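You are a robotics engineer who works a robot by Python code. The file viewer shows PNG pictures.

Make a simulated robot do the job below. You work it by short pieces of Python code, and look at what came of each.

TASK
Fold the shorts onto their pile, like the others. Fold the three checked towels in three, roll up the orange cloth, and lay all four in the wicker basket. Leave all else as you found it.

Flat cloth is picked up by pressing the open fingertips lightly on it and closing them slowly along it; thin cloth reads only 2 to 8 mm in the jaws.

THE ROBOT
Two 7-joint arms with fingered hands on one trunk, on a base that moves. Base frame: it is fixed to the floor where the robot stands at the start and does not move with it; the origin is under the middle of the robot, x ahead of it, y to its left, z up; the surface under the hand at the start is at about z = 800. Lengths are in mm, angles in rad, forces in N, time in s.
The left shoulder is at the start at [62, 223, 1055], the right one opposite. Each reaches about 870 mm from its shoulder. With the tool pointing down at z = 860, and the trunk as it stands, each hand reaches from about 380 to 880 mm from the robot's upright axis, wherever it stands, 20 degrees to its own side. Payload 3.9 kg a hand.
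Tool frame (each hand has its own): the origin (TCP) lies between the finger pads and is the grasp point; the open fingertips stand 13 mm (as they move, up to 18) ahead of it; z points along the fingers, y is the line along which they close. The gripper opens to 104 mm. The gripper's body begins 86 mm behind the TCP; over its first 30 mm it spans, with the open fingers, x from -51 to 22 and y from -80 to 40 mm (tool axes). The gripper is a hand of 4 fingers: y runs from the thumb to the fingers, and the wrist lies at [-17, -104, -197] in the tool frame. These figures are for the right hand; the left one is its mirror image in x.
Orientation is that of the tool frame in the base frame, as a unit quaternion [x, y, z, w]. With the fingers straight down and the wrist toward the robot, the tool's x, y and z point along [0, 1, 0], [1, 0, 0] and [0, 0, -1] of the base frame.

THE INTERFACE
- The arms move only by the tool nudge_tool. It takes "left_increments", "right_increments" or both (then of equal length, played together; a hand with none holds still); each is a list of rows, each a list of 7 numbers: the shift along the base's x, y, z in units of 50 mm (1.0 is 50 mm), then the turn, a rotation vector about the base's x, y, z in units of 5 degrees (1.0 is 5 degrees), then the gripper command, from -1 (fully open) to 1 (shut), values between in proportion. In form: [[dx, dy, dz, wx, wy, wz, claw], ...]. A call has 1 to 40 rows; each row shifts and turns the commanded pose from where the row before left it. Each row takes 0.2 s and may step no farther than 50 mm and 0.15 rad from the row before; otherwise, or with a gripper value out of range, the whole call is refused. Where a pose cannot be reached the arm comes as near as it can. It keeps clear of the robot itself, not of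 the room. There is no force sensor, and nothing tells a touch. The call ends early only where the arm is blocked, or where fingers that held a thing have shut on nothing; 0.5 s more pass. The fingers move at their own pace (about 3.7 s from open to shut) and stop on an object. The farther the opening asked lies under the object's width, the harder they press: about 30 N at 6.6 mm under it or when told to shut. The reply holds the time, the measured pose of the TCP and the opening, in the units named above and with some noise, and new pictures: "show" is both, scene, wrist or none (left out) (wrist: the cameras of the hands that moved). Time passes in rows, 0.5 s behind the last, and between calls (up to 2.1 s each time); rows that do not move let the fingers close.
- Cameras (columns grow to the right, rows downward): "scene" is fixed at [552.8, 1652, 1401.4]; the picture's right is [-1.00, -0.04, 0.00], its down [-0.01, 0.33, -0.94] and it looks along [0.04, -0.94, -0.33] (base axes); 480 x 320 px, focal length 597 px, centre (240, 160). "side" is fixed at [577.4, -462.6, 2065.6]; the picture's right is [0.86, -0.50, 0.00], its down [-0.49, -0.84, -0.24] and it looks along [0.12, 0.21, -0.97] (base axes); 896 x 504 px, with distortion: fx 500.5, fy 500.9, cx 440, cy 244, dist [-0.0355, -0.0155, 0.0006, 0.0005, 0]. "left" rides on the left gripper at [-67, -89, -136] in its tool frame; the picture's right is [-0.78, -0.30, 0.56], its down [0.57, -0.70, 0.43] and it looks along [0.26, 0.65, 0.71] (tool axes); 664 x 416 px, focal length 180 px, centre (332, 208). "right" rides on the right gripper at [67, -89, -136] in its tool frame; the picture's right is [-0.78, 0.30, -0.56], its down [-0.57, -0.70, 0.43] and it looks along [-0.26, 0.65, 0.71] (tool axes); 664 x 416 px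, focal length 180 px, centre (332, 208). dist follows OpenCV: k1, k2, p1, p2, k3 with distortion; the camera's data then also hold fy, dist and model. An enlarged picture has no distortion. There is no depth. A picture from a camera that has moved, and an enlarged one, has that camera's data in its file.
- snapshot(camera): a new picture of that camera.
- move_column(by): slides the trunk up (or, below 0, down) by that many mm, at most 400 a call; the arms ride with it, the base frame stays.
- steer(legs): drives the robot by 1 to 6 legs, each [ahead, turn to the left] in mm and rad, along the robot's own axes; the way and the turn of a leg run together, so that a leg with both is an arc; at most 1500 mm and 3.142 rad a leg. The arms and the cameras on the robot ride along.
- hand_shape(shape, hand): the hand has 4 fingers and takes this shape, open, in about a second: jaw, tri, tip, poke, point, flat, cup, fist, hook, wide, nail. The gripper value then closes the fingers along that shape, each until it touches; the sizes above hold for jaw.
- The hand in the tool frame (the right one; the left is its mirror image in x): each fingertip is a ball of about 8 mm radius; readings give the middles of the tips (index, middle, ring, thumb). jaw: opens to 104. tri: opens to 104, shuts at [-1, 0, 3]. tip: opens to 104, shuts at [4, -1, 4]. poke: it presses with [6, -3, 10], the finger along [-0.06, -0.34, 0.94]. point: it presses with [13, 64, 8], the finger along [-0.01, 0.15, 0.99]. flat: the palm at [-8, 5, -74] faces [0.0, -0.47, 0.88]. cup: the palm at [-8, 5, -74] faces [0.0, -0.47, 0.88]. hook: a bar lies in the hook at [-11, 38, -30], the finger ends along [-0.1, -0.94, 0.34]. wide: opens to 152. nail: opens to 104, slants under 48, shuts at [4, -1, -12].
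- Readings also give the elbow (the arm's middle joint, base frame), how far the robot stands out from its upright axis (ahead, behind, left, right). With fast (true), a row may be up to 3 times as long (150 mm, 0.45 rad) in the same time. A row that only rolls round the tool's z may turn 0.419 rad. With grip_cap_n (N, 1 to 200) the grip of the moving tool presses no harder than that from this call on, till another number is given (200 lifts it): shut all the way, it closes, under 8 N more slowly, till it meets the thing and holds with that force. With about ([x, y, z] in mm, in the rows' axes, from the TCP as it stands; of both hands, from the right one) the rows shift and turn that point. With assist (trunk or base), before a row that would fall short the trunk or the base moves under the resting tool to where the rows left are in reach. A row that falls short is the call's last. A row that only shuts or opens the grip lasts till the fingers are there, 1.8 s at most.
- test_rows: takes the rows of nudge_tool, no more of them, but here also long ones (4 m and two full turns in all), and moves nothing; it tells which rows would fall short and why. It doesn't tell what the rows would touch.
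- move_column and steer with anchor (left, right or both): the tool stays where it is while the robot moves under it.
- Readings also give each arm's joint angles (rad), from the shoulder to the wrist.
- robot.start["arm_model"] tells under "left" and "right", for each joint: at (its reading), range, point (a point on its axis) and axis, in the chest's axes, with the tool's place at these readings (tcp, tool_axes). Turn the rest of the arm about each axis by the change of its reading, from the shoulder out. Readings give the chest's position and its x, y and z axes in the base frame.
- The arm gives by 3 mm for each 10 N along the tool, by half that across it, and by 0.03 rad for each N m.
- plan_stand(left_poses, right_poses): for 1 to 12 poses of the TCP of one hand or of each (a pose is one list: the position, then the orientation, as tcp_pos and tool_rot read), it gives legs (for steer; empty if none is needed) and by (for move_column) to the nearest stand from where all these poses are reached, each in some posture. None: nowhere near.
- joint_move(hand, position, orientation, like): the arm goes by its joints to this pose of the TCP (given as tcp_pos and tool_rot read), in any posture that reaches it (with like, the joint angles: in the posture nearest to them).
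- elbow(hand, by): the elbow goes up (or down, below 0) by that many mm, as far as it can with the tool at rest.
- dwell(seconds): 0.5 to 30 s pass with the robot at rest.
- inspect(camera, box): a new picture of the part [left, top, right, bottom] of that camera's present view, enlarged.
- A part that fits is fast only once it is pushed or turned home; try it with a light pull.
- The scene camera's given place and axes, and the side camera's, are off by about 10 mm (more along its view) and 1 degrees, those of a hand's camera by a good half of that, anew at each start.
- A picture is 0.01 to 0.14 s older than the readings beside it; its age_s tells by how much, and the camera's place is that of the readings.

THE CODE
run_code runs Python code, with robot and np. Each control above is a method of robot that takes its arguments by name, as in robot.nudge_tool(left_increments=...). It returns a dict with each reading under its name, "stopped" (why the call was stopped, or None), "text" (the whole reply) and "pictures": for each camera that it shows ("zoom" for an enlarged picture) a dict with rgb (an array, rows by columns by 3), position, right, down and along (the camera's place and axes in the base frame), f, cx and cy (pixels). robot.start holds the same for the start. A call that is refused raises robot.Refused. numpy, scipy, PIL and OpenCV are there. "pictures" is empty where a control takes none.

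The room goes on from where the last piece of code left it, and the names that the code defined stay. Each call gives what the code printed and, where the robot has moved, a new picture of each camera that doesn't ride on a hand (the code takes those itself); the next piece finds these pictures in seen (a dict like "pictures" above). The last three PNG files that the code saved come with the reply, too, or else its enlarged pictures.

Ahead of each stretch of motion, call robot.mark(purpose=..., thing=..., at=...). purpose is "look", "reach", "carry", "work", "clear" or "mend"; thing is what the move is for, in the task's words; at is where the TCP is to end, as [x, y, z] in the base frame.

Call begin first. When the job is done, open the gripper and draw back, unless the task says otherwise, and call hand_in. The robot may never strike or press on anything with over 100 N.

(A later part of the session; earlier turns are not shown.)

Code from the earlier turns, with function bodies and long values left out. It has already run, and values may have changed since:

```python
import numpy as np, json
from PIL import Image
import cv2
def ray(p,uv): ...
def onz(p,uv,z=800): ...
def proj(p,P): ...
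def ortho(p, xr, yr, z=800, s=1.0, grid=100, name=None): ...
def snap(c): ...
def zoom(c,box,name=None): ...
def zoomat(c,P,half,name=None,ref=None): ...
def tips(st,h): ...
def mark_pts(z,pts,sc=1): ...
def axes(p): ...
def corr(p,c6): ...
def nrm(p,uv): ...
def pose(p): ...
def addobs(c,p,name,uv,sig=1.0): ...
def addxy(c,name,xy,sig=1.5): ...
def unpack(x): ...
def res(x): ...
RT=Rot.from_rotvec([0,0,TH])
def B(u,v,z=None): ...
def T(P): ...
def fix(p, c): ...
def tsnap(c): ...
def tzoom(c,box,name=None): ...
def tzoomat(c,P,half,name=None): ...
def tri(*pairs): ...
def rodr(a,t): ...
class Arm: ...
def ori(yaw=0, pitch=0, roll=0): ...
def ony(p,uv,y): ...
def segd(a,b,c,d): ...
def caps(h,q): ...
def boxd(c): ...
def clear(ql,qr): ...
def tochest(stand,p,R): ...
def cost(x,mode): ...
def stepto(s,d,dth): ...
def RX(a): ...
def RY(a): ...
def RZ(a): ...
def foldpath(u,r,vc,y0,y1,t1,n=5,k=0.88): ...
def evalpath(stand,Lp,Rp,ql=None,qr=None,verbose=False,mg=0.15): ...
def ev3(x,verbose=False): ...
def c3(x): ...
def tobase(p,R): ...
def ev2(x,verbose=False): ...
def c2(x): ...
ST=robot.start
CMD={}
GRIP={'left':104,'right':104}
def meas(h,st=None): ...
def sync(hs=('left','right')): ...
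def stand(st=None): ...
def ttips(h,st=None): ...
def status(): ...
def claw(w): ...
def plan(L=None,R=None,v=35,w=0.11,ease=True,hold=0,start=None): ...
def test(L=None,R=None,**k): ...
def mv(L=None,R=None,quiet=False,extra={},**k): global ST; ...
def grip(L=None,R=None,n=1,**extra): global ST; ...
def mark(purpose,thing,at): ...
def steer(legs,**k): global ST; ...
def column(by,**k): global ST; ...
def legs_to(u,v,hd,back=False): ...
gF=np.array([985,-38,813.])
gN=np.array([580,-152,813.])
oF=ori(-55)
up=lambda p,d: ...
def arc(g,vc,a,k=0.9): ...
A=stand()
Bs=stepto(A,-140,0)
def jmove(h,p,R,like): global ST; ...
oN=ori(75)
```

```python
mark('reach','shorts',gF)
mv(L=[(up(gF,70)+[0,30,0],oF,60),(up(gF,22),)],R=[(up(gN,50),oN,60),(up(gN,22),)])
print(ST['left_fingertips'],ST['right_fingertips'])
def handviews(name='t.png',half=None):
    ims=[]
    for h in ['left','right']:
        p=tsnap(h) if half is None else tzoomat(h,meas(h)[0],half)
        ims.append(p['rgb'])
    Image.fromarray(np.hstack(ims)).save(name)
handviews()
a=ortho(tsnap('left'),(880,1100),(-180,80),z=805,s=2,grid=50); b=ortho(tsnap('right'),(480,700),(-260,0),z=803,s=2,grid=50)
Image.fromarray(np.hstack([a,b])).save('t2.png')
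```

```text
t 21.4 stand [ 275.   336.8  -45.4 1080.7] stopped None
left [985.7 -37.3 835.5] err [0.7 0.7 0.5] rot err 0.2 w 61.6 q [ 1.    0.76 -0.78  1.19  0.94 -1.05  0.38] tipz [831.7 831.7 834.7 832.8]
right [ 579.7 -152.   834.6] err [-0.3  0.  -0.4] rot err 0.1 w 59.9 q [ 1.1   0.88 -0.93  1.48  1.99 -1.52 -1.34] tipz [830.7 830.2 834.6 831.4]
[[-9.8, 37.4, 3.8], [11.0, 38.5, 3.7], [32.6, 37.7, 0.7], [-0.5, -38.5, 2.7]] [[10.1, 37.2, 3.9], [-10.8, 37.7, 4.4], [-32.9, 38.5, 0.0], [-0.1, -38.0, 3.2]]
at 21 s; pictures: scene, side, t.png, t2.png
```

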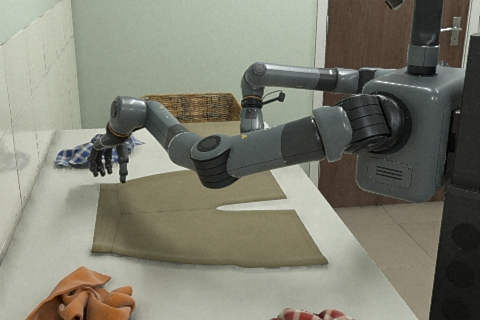

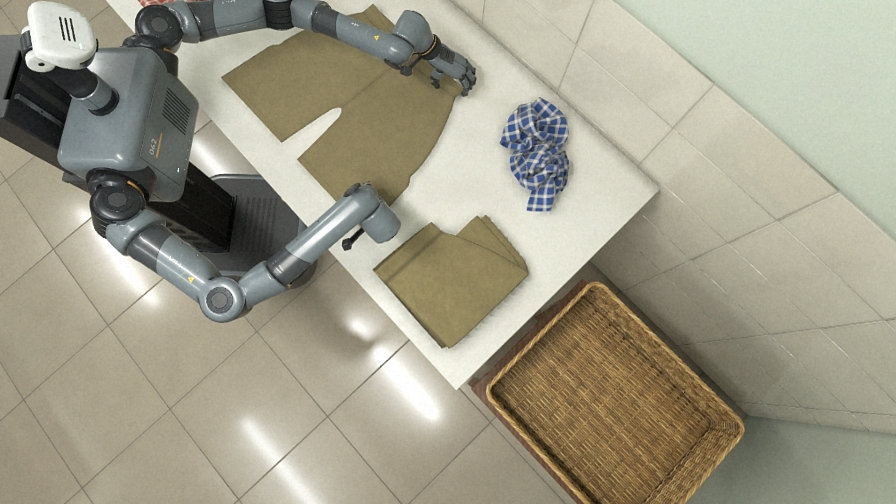

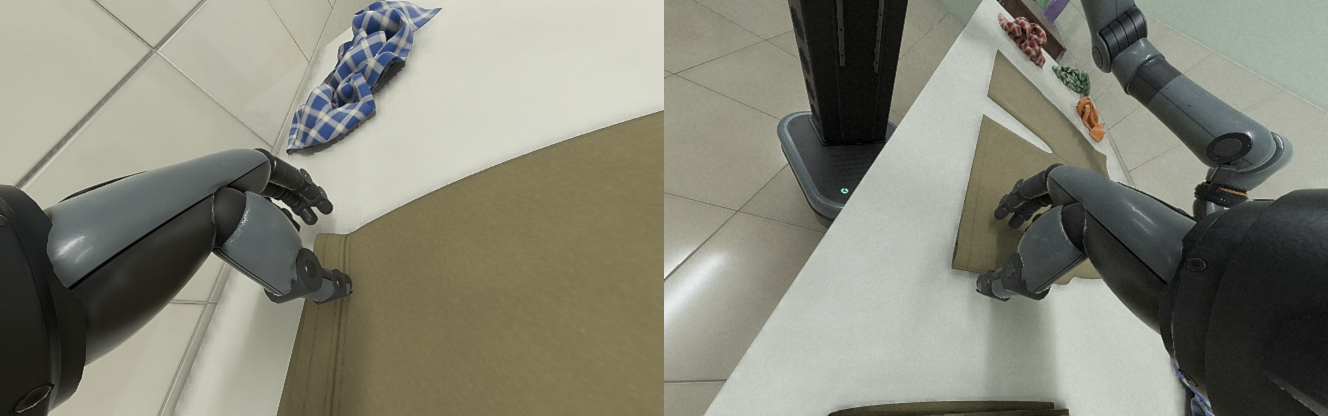

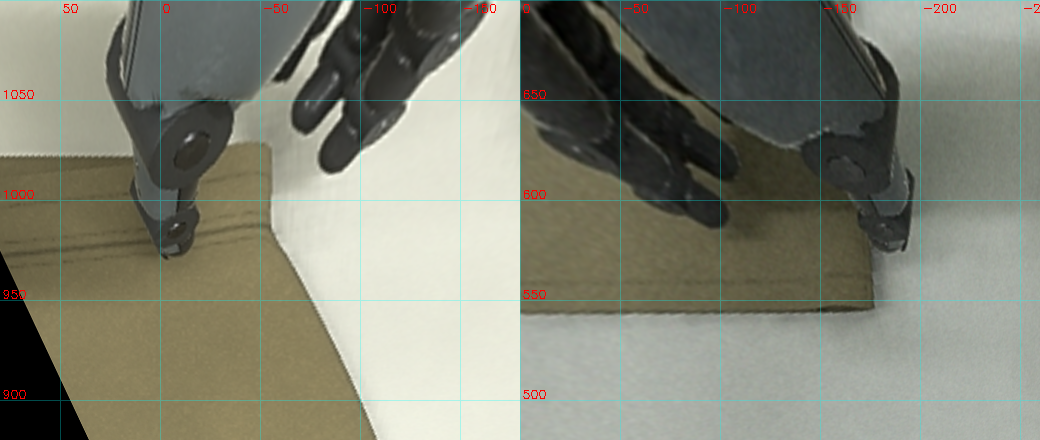

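```python
mv(L=[([988,-38,810],)],R=[([580,-152,810],)],v=10)
print(ST['left_fingertips'],ST['right_fingertips'])
handviews(half=110)
```

```text
t 23.6 stand [ 274.3  337.3  -45.4 1080.9] stopped None
left [987.9 -37.8 810.5] err [-0.1  0.2  0.5] rot err 0.2 w 59.1 q [ 0.98  0.73 -0.8   1.15  0.93 -1.    0.37] tipz [806.7 806.7 809.7 808.1]
right [ 580.4 -151.8  813.2] err [0.4 0.2 3.2] rot err 0.5 w 60.5 q [ 1.08  0.86 -0.94  1.45  1.97 -1.5  -1.37] tipz [809.6 809.1 813.6 809.7]
[[-9.8, 37.4, 3.8], [11.0, 38.5, 3.7], [32.6, 37.7, 0.7], [-0.2, -39.8, 2.4]] [[10.1, 37.2, 3.9], [-10.8, 37.7, 4.4], [-32.9, 38.5, 0.0], [-0.1, -38.0, 3.2]]
at 24 s; pictures: scene, side, t.png
```

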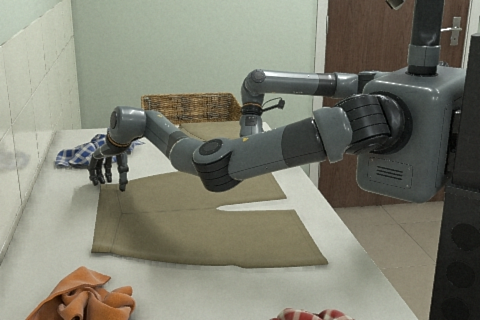

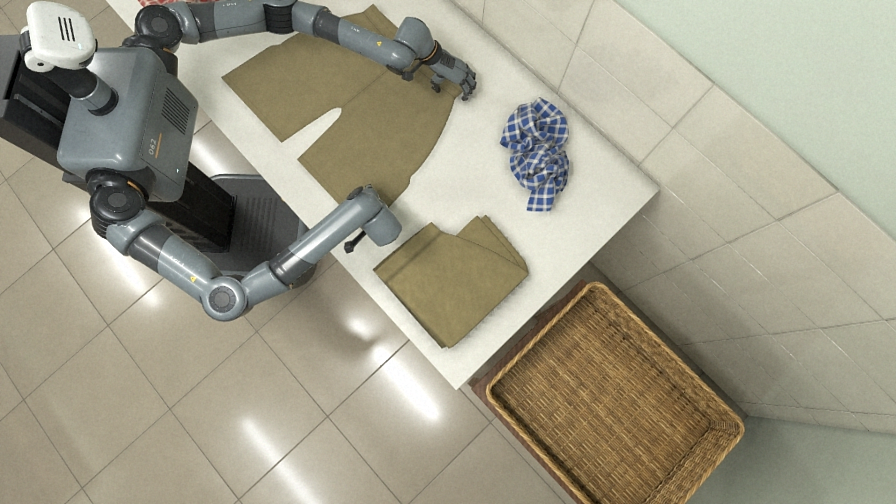

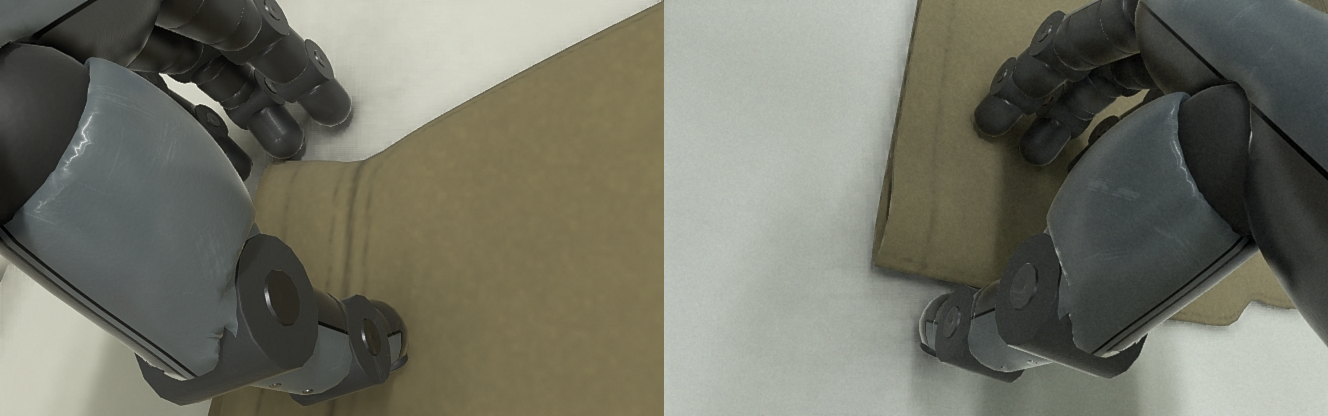

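```python
def close(hs,dz={},n=12,to=0,tail=2,**extra):
    global ST
    a={}
    for h in hs:
        w0=GRIP[h]; d=np.array(dz.get(h,0))*np.array([0,0,1.]) if np.ndim(dz.get(h,0))==0 else np.array(dz[h],float)
        rows=[]
        for i in range(n):
            s=RT.apply(d)/50*(1/2 if i<2 else 0)
            rows.append([*map(float,s),0,0,0,claw(w0+(to-w0)*(i+1)/n)])
        rows+=[[0,0,0,0,0,0,claw(to)]]*tail
        a[h+'_increments']=rows; CMD[h]=(CMD[h][0]+d,CMD[h][1]); GRIP[h]=to
    ST=robot.nudge_tool(**a,**extra); status()
close(['left','right'],{'left':-2,'right':0.5})
print(ST['left_fingertips'],ST['right_fingertips'])
handviews(half=110)
```

```text
t 29.9 stand [ 274.3  337.3  -45.4 1081. ] stopped None
left [987.8 -38.  808.6] err [-0.2 -0.   0.6] rot err 0.2 w 3.1 q [ 0.98  0.73 -0.8   1.15  0.93 -0.99  0.37] tipz [805.  806.4 807.5 811.2]
right [ 580.4 -151.2  813.4] err [0.4 0.8 2.9] rot err 0.3 w 7.6 q [ 1.08  0.86 -0.94  1.46  1.96 -1.5  -1.36] tipz [810.3 809.9 812.3 813.4]
[[-7.3, 8.2, 3.6], [11.2, 5.7, 2.2], [30.0, 4.8, 1.0], [1.4, 2.5, -2.6]] [[7.6, 11.4, 3.1], [-10.9, 12.9, 3.6], [-29.9, 8.0, 1.2], [0.8, -3.5, 0.0]]
at 30 s; pictures: scene, side, t.png
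```

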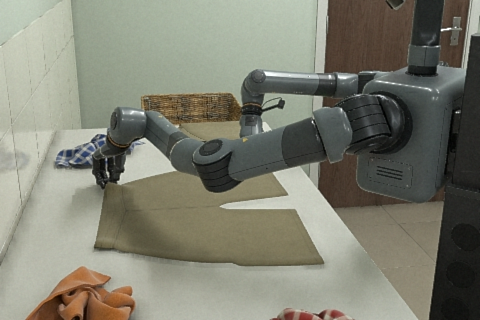

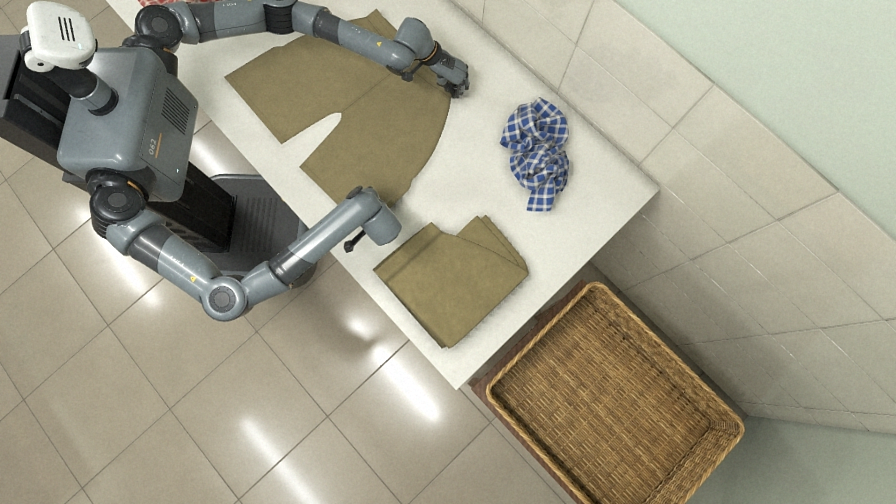

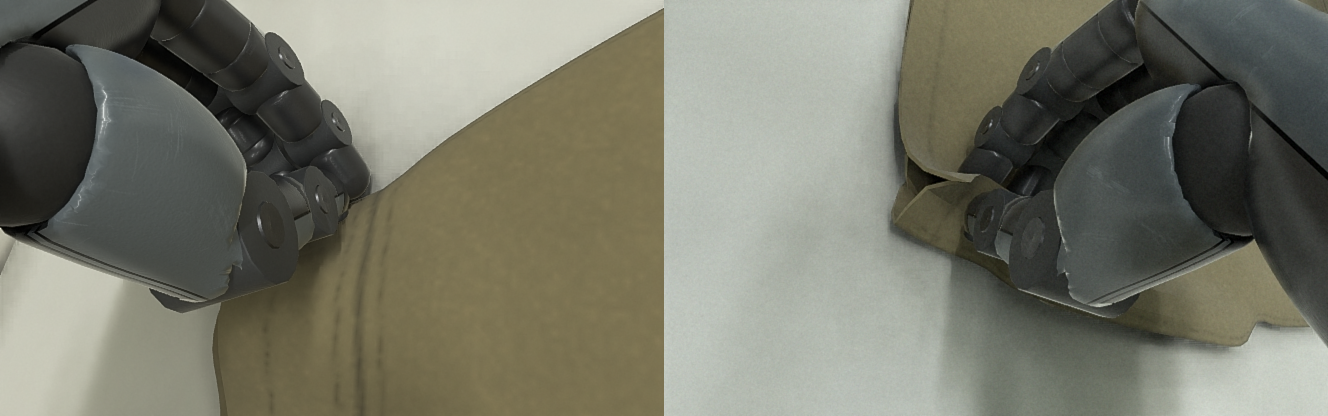

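```python
a=tzoomat('left',meas('left')[0],56); b=tzoomat('scene',meas('left')[0],40); c=tzoomat('right',meas('left')[0],56)
Image.fromarray(np.hstack([a['rgb'],cv2.resize(b['rgb'],(624,416))])).save('t.png')
tzoomat('side',meas('left')[0],75,'t2.png');
```

```text
at 30 s; pictures: t.png, t2.png
```

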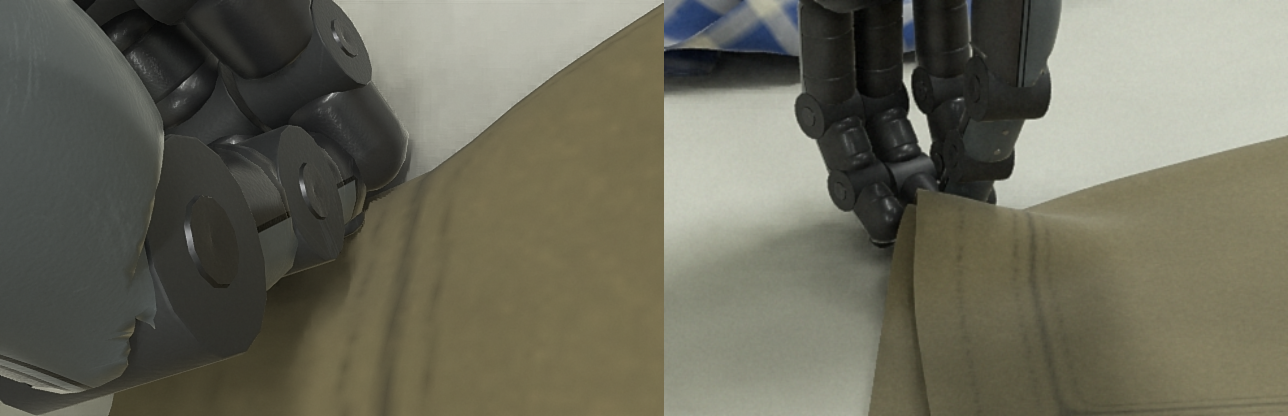

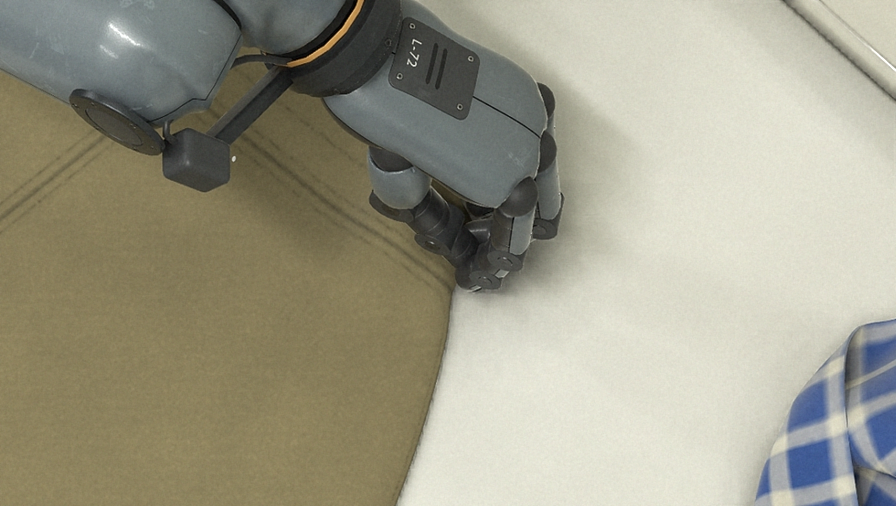

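```python
mark('mend','shorts',[962,-35,806])
oF=ori(-65)
mv(L=[([985,-38,826],None,64),([965,-35,832],oF,64)],v=6,w=0.04,hold=5)
a=ortho(tsnap('left'),(880,1100),(-180,80),z=805,s=2,grid=50); b=ortho(tzoomat('side',[980,-40,805],75),(880,1100),(-180,80),z=805,s=2,grid=50)
Image.fromarray(np.hstack([a,b])).save('t2.png')
```

```text
t 33.0 stand [ 274.5  337.4  -45.4 1081.9] stopped None
left [964.5 -34.6 832.1] err [-0.5  0.4  0.1] rot err 0.2 w 64.1 q [ 0.97  0.79 -0.77  1.26  1.06 -1.03  0.21] tipz [828.4 827.9 832.2 828.8]
right [ 580.4 -151.2  813.4] err [0.4 0.8 2.9] rot err 0.3 w 7.6 q [ 1.07  0.86 -0.94  1.46  1.96 -1.5  -1.37] tipz [810.3 809.9 812.3 813.4]
at 33 s; pictures: scene, side, t2.png
```

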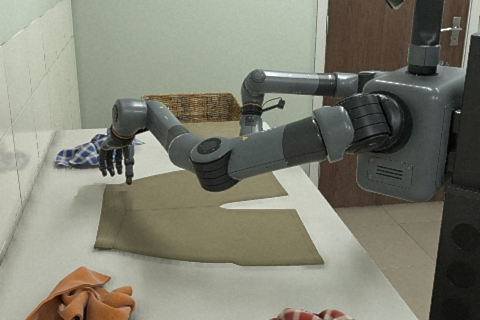

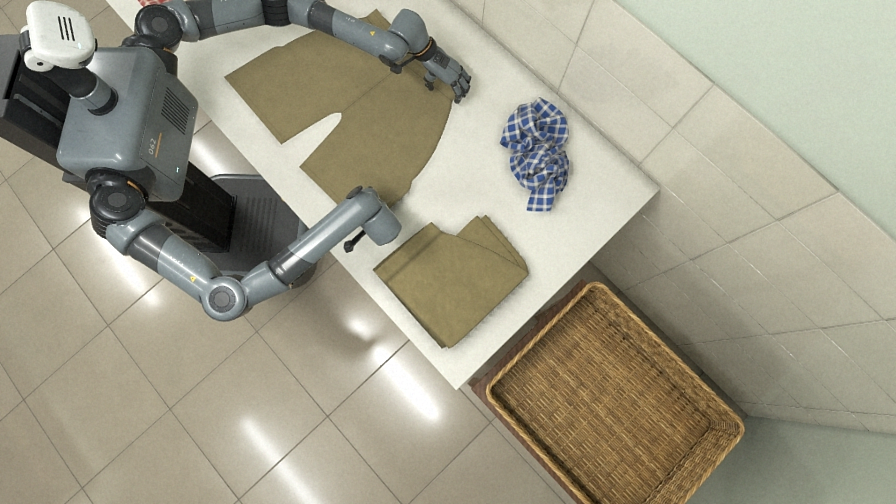

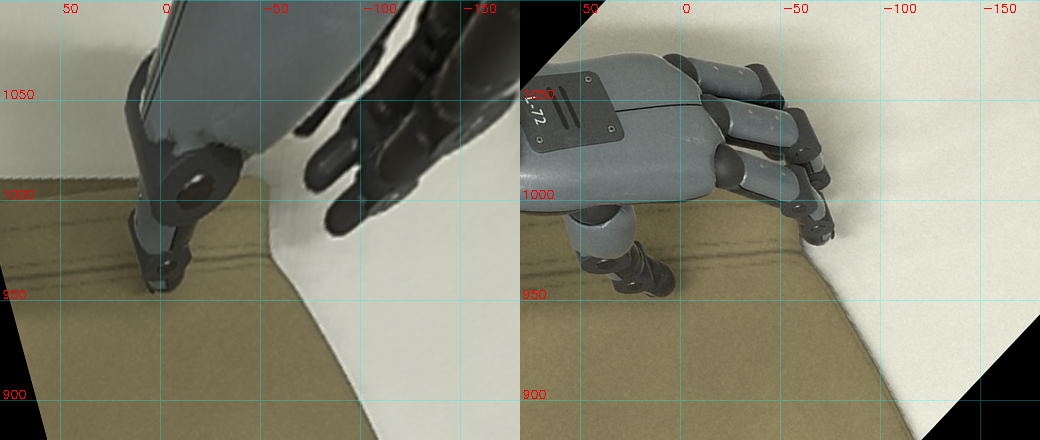

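```python
oF=ori(-70)
mv(L=[([938,-24,822],oF),([938,-24,805.5],)],v=10,w=0.05)
```

```text
t 34.8 stand [ 273.8  337.9  -45.4 1082.2] stopped None
left [938.1 -24.3 810.4] err [ 0.1 -0.3  4.9] rot err 0.7 w 64.4 q [ 0.88  0.83 -0.76  1.39  1.06 -1.    0.17] tipz [807.  806.4 811.1 806.7]
right [ 580.2 -151.1  813.5] err [0.2 0.9 3. ] rot err 0.3 w 7.6 q [ 1.07  0.86 -0.94  1.46  1.96 -1.5  -1.37] tipz [810.4 810.  812.4 813.5]
at 35 s; pictures: scene, side
```

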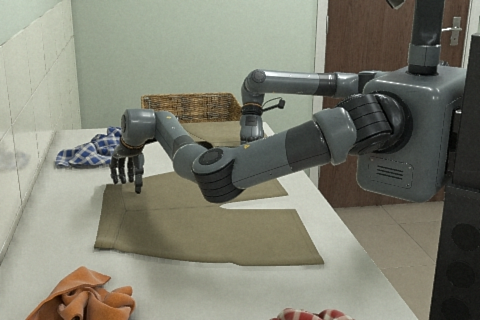

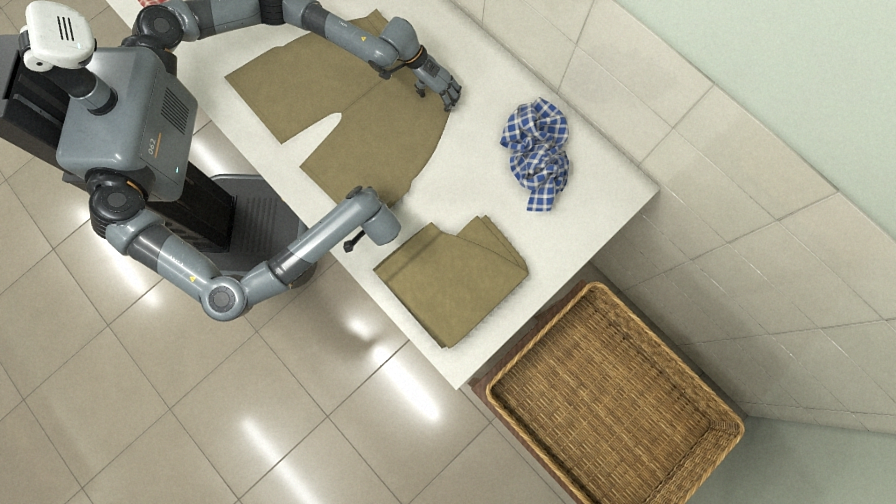

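```python
close(['left'],{'left':1})
print(ST['left_fingertips'])
a=tzoomat('left',meas('left')[0],110); b=tzoomat('scene',meas('left')[0],40)
Image.fromarray(np.hstack([a['rgb'],cv2.resize(b['rgb'],(624,416))])).save('t.png')
ortho(tsnap('side'),(450,1100),(-300,550),z=803,s=1,name='t2.png');
```

```text
t 39.6 stand [ 273.9  337.9  -45.4 1082.1] stopped None
left [937.6 -24.9 809.9] err [-0.4 -0.9  3.4] rot err 0.6 w 11.2 q [ 0.88  0.83 -0.76  1.39  1.06 -1.    0.17] tipz [807.1 806.6 809.8 811.1]
right [ 579.4 -151.2  813.5] err [-0.6  0.8  3. ] rot err 0.3 w 7.6 q [ 1.07  0.86 -0.94  1.46  1.96 -1.5  -1.37] tipz [810.4 810.  812.4 813.5]
[[-7.6, 12.7, 2.9], [10.6, 13.0, 3.5], [30.0, 9.5, 0.3], [-1.7, -5.0, -1.3]]
at 40 s; pictures: scene, side, t.png, t2.png
```

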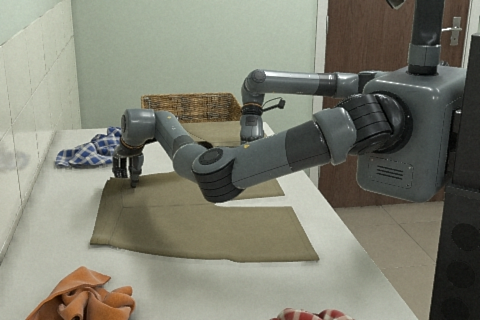

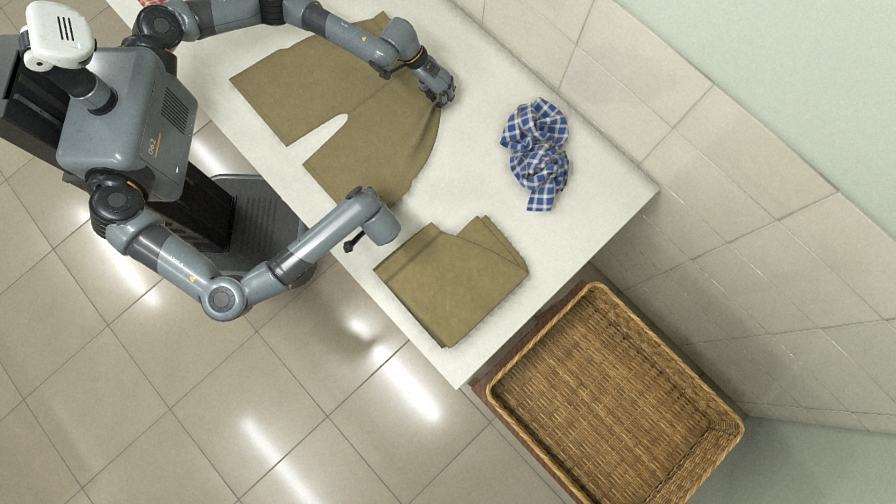

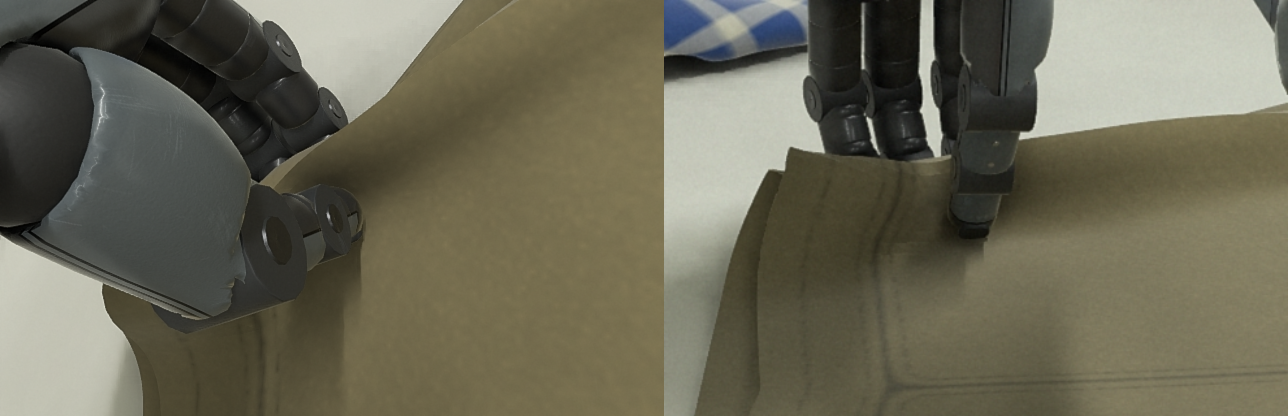

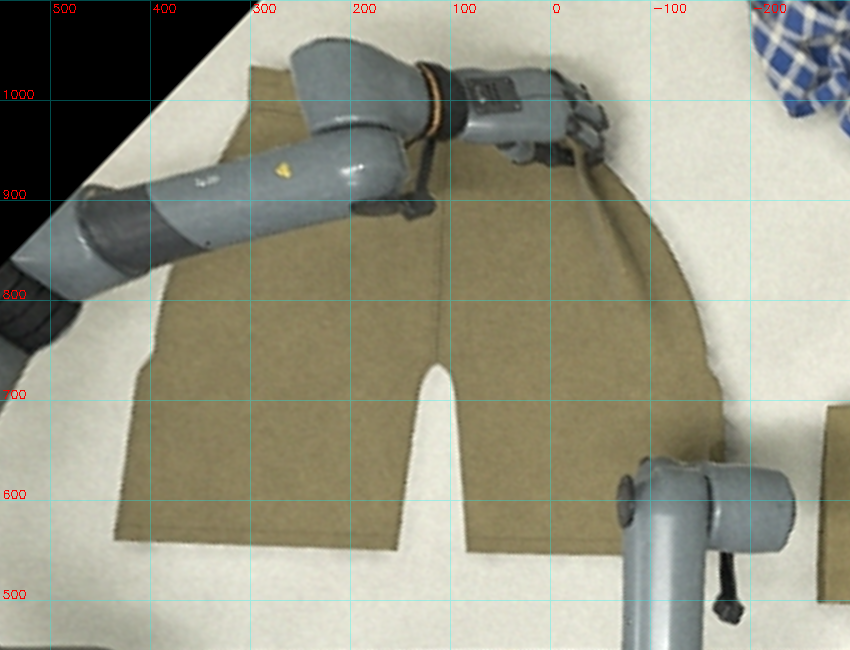

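```python
gF=np.array([938,-24,813.]); gN=np.array([580,-152,813.])
def fp(g,vc,o,angs,k,tilt): return [(arc(g,vc,a,k),RX(-tilt*a/180)*o) for a in angs]
angs=[15,35,60,85,105]
Lp=fp(gF,104,oF,angs,0.98,35); Rp=fp(gN,116,oN,angs,0.96,35)
test(L=Lp,R=Rp,v=25)
angs2=angs+[130,155,175]
test(L=fp(gF,104,oF,angs2,0.98,35),R=fp(gN,116,oN,angs2,0.96,35),v=25)
```

```text
21 rows: every row is in reach
left fingertips at the last pose, as now bent (base frame): [[885.0, 326.0, 936.0], [901.0, 336.0, 934.0], [915.0, 348.0, 934.0], [881.0, 344.0, 934.0]]
right fingertips at the last pose, as now bent (base frame): [[517.0, 318.0, 1054.0], [536.0, 319.0, 1055.0], [554.0, 315.0, 1061.0], [523.0, 306.0, 1063.0]]
34 rows: right hand would fall short: row 28, 29, 30, 31, 32, 33, 34 (row 28: the arm would meet the robot's body; short by 5.0 mm and 0.0 rad; no clear posture reaches the last pose from here; it does with the base -100.0 mm ahead and 0.0 to the left and the trunk moved by 150.0; it does with the tool turned by [0.401, 0.314, -0.14] rad about the base axes; with assist the robot looks for a place from which the rows are in reach)
left fingertips at the last pose, as now bent (base frame): [[863.0, 419.0, 829.0], [880.0, 428.0, 826.0], [895.0, 440.0, 823.0], [860.0, 436.0, 822.0]]
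right fingertips at the last pose, as now bent (base frame): [[474.0, 509.0, 826.0], [493.0, 510.0, 827.0], [511.0, 507.0, 835.0], [479.0, 499.0, 837.0]]
at 40 s; pictures: scene, side
```

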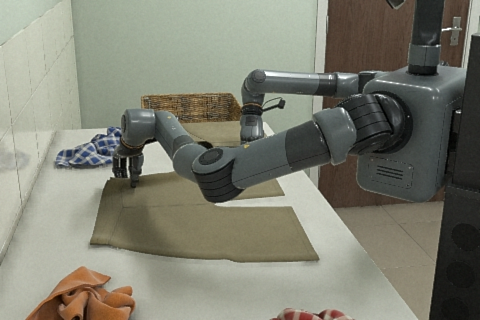

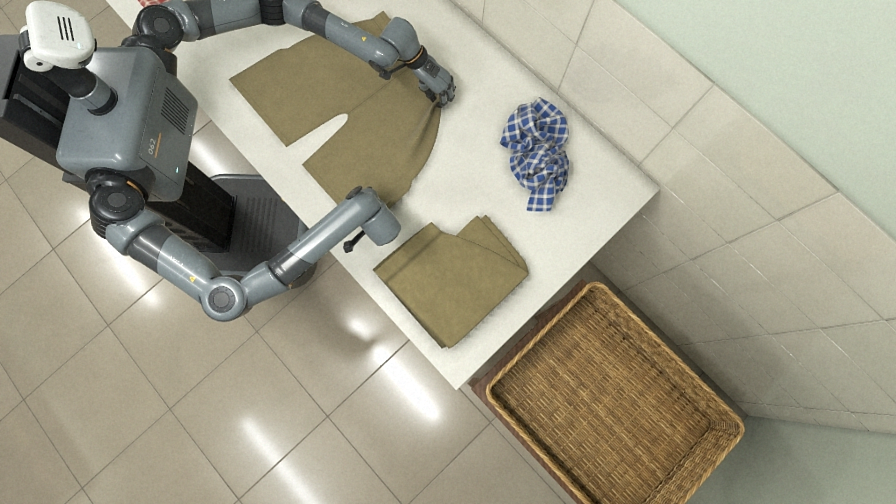

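```python
angs=[15,35,60,90]
Lp=fp(gF,104,oF,angs,0.98,35); Rp=fp(gN,116,oN,angs,0.96,35)
mark('work','shorts',Rp[-1][0])
mv(L=Lp,R=Rp,v=25)
handviews()
```

```text
t 44.3 stand [ 274.9  336.6  -45.4 1081.5] stopped None
left [937.7 104.3 938.6] err [-0.3  0.3  0.2] rot err 0.3 w 5.6 q [ 0.42  1.32 -0.26  1.9   1.43 -0.84  0.12] tipz [938.9 937.5 937.5 937.6]
right [ 579.6  116.1 1070. ] err [-0.4  0.1 -0.3] rot err 0.2 w 7.0 q [ 1.66  0.76 -0.86  2.03  2.05 -1.53 -0.38] tipz [1063.2 1063.7 1069.6 1071.6]
at 45 s; pictures: scene, side, t.png
```

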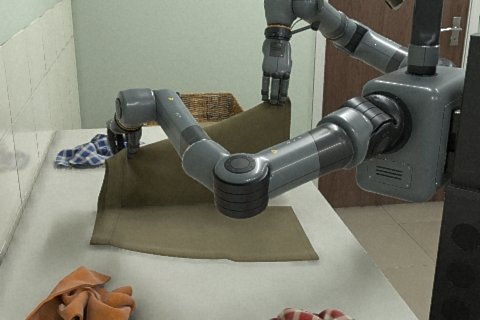

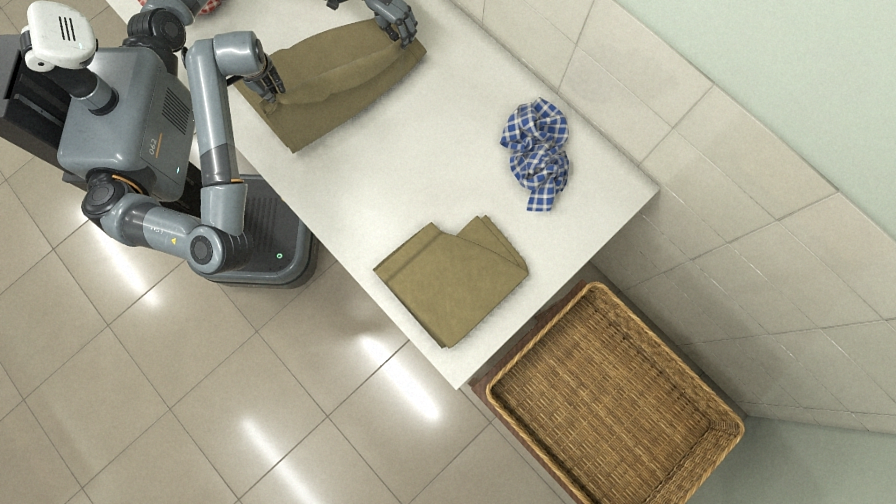

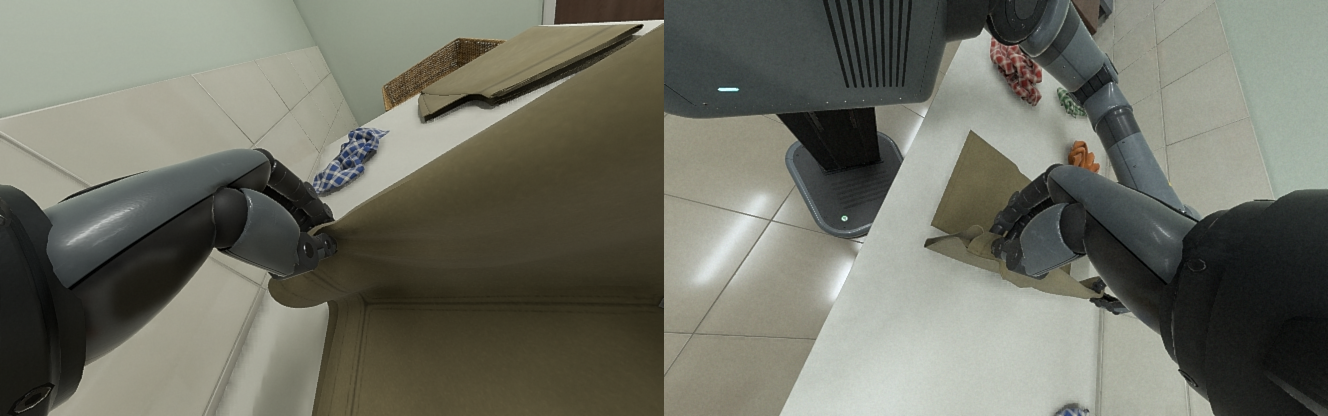

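```python
steer([(-130,0)],anchor='both')
angs=[110,130,150,165]
Lp=fp(gF,106,oF,angs,0.98,45); Rp=fp(gN,118,oN,angs,0.96,35)
test(L=Lp,R=Rp,v=25)
```

```text
t 48.8 stand [ 184.2  428.9  -45.3 1080.9] stopped None
left [939.3 104.5 938. ] err [0. 0. 0.] rot err 0.0 w 5.6 q [ 0.92  0.96 -0.49  1.27  1.4  -0.95 -0.15] tipz [938.3 937.  937.  937. ]
right [ 580.9  116.3 1069.7] err [0. 0. 0.] rot err 0.0 w 7.0 q [ 1.68  0.62 -0.93  1.56  1.96 -1.64 -0.72] tipz [1062.9 1063.4 1069.2 1071.3]
16 rows: every row is in reach
left fingertips at the last pose, as now bent (base frame): [[864.0, 419.0, 853.0], [880.0, 429.0, 848.0], [893.0, 443.0, 843.0], [861.0, 435.0, 844.0]]
right fingertips at the last pose, as now bent (base frame): [[475.0, 505.0, 871.0], [494.0, 507.0, 873.0], [512.0, 503.0, 880.0], [482.0, 495.0, 882.0]]
at 49 s; pictures: scene, side
```

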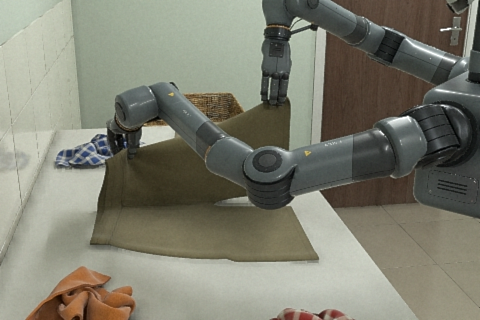

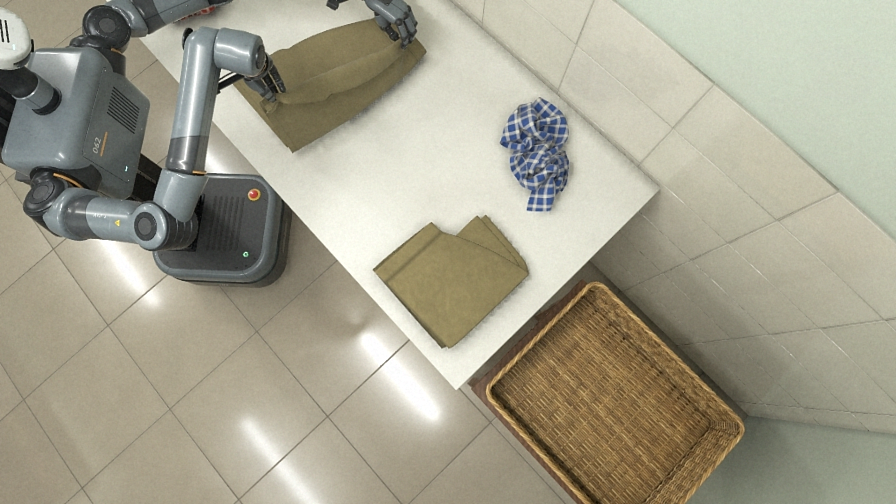

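```python
Lp=[(p+[4*f,0,0],o) for (p,o),f in zip(Lp,[0.3,0.6,0.9,1])]; Rp=[(p+[10*f,0,0],o) for (p,o),f in zip(Rp,[0.3,0.6,0.9,1])]
mark('work','shorts',Rp[-1][0])
mv(L=Lp,R=Rp,v=25)
handviews()
tzoom('scene',[70,150,340,320]); 
Image.fromarray(cv2.resize(tzoom('scene',[70,150,340,320])['rgb'],None,fx=2,fy=2,interpolation=cv2.INTER_CUBIC)).save('t3.png')
ortho(tzoom('side',[180,0,480,169]),(450,1100),(0,550),z=806,s=1.3,name='t2.png');
```

```text
t 52.8 stand [ 184.2  429.2  -45.3 1081.3] stopped None
left [942.  231.6 846.6] err [-0.   0.   0.6] rot err 0.3 w 5.3 q [ 0.28  0.93  0.04  1.41  1.89 -0.76 -0.76] tipz [852.6 848.7 843.7 844.5]
right [590.3 379.2 880.2] err [0.3 0.4 0.1] rot err 0.3 w 7.0 q [ 1.81  0.02 -1.35  1.64  1.57 -1.31 -0.15] tipz [870.6 872.  880.2 882.5]
at 53 s; pictures: scene, side, t.png, t3.png, t2.png
```

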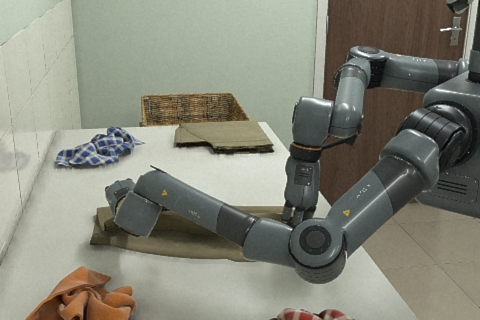

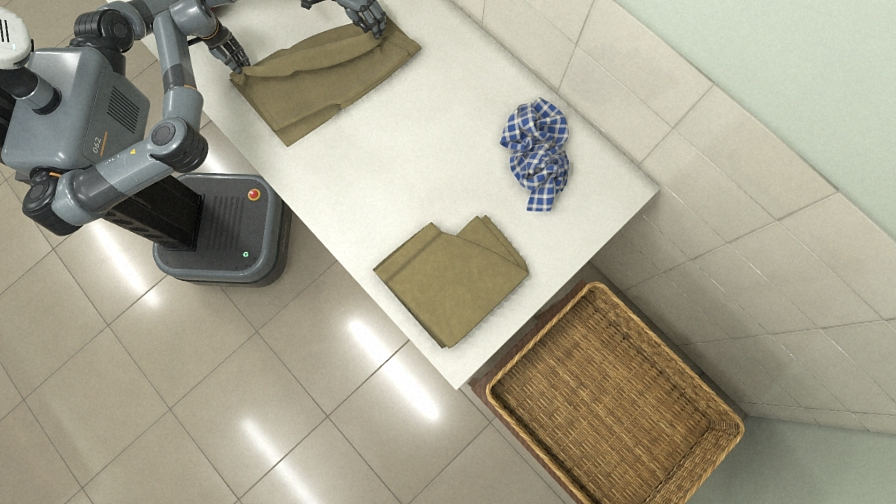

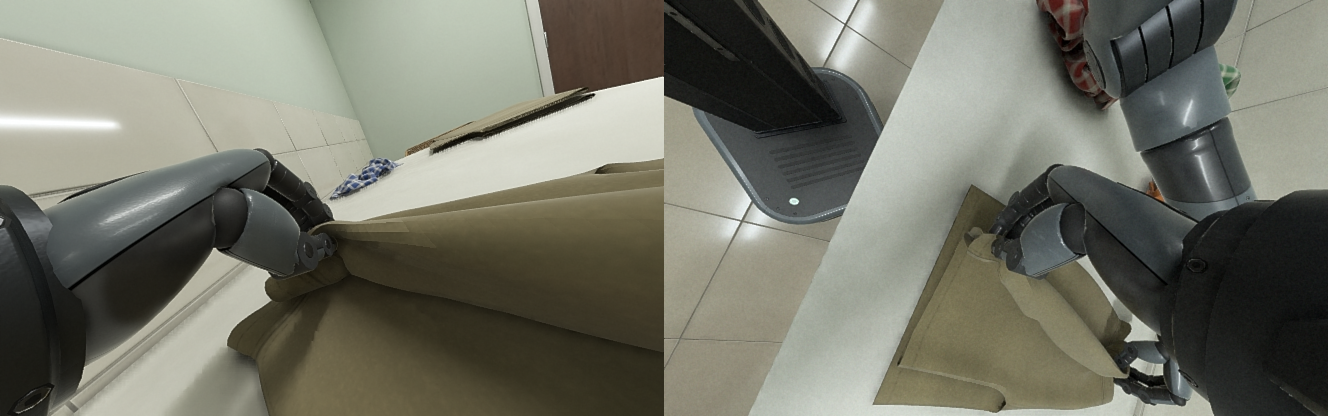

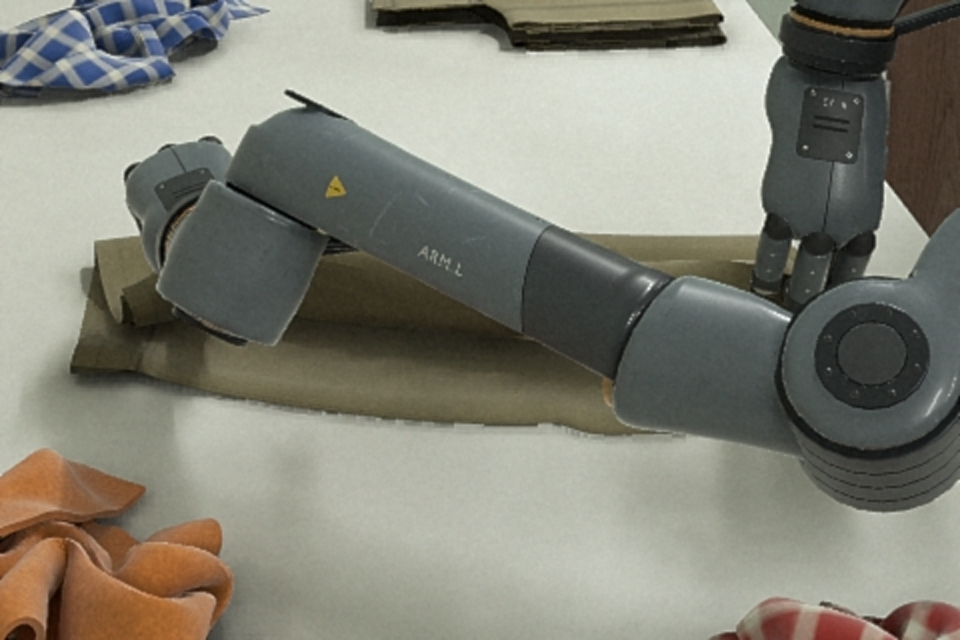

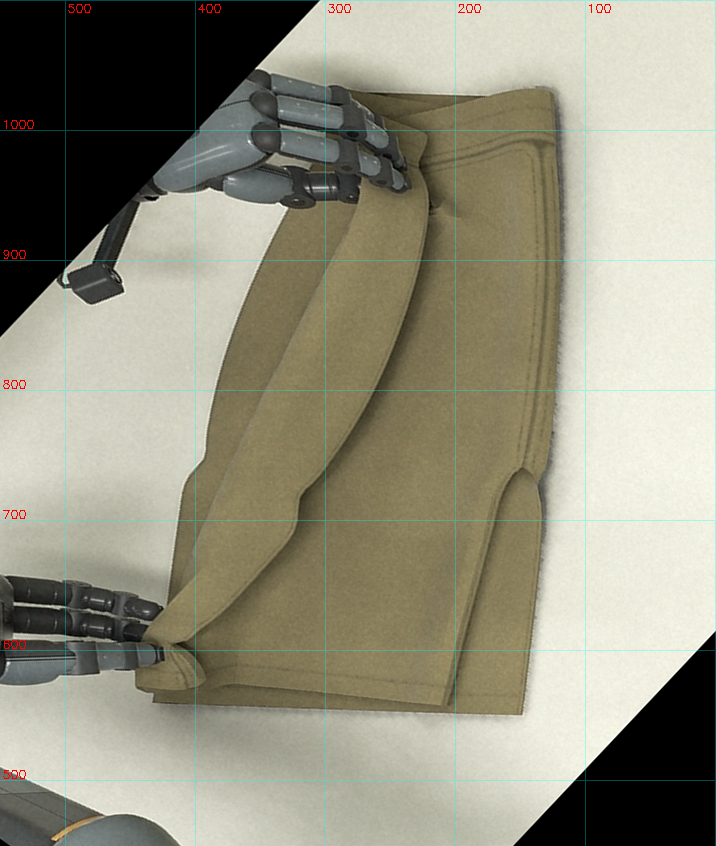

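```python
def arc2(u,r,vc,a,z0=812): a=np.radians(a); return np.array([u,vc-r*np.cos(a),z0+r*np.sin(a)])
mark('mend','shorts',arc2(590,232,116,168))
Lp=[(arc2(941,118,104,135),RX(-30)*oF),(arc2(940,110,104,100),RX(-22)*oF)]
Rp=[(arc2(588,250,116,135),RX(-27)*oN),(arc2(586,240,116,100),RX(-22)*oN)]
mv(L=Lp,R=Rp,v=30,quiet=True)
Lp=[(arc2(941,106,104,130),RX(-33)*oF),(arc2(942,106,104,162),RX(-43)*oF)]
Rp=[(arc2(588,230,116,132),RX(-32)*oN),(arc2(589,230,116,170),RX(-45)*oN)]
test(L=Lp,R=Rp,v=25)
mv(L=Lp,R=Rp,v=25)
handviews()
ortho(tzoom('side',[180,0,480,169]),(450,1100),(0,550),z=806,s=1.3,name='t2.png');
```

```text
13 rows: every row is in reach
left fingertips at the last pose, as now bent (base frame): [[873.0, 394.0, 852.0], [889.0, 403.0, 847.0], [902.0, 417.0, 842.0], [871.0, 409.0, 843.0]]
right fingertips at the last pose, as now bent (base frame): [[492.0, 470.0, 841.0], [511.0, 472.0, 843.0], [529.0, 469.0, 852.0], [499.0, 462.0, 854.0]]
t 59.4 stand [ 184.2  429.1  -45.3 1081. ] stopped None
left [941.5 205.  844.9] err [-0.5  0.2  0.1] rot err 0.3 w 5.0 q [ 0.33  0.9  -0.01  1.38  1.9  -0.73 -0.78] tipz [851.4 847.2 841.9 843.1]
right [588.7 342.5 852.7] err [-0.3 -0.   0.8] rot err 0.3 w 6.7 q [ 1.88 -0.03 -1.48  1.62  1.54 -1.36 -0.13] tipz [841.3 843.4 853.  854.2]
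at 60 s; pictures: scene, side, t.png, t2.png
```

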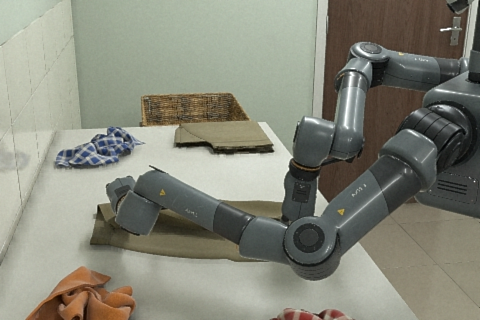

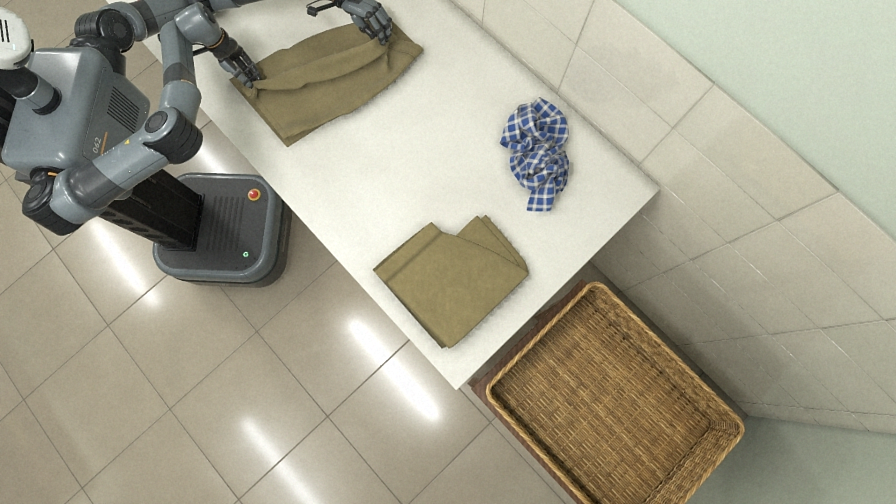

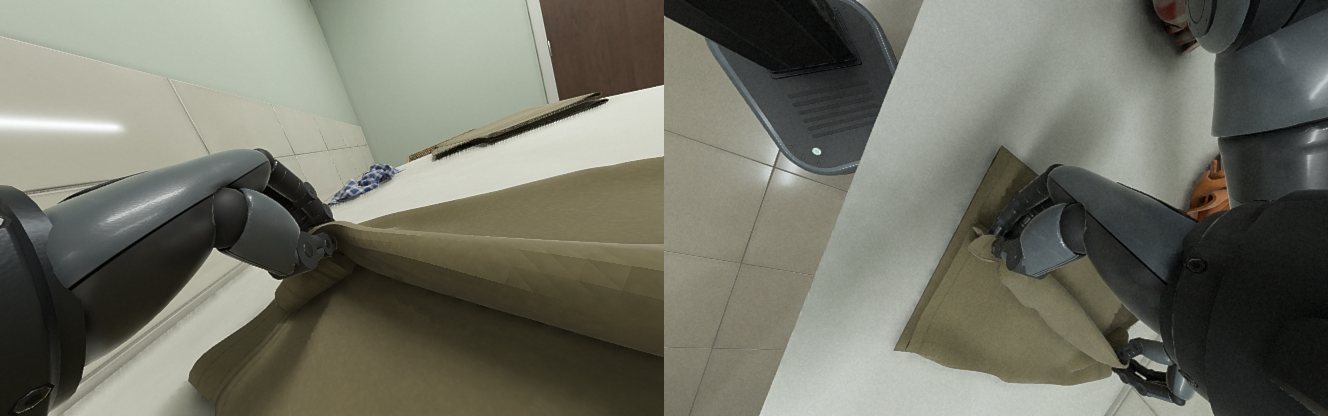

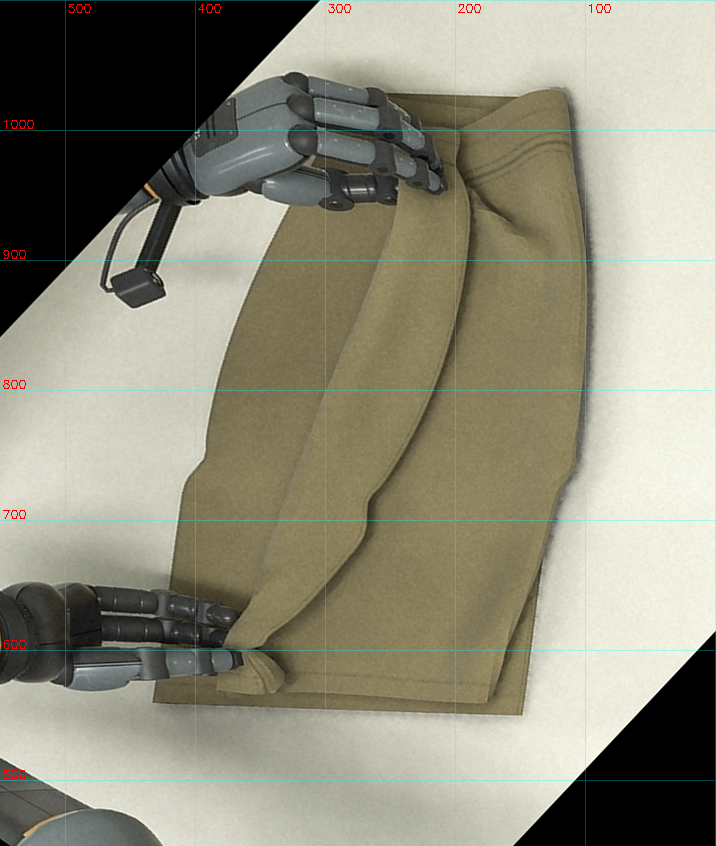

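```python
mark('clear','shorts',CMD['right'][0])
mv(L=[(CMD['left'][0]+[0,4,0],None,55)],R=[(CMD['right'][0]+[0,3,-6],None,55)],v=2,hold=7)
handviews()
ortho(tzoom('side',[180,0,480,169]),(450,1100),(0,550),z=806,s=1.3,name='t2.png');
```

```text
t 63.1 stand [ 184.2  429.2  -45.3 1080.9] stopped None
left [942.  208.1 845.7] err [ 0.  -0.7  0.9] rot err 0.3 w 54.9 q [ 0.33  0.9  -0.    1.38  1.9  -0.73 -0.78] tipz [867.2 862.1 859.8 820. ]
right [588.8 345.4 846.4] err [-0.2 -0.1  0.5] rot err 0.2 w 56.0 q [ 1.91 -0.04 -1.51  1.61  1.56 -1.32 -0.12] tipz [817.4 821.6 828.6 869.7]
at 63 s; pictures: scene, side, t.png, t2.png
```

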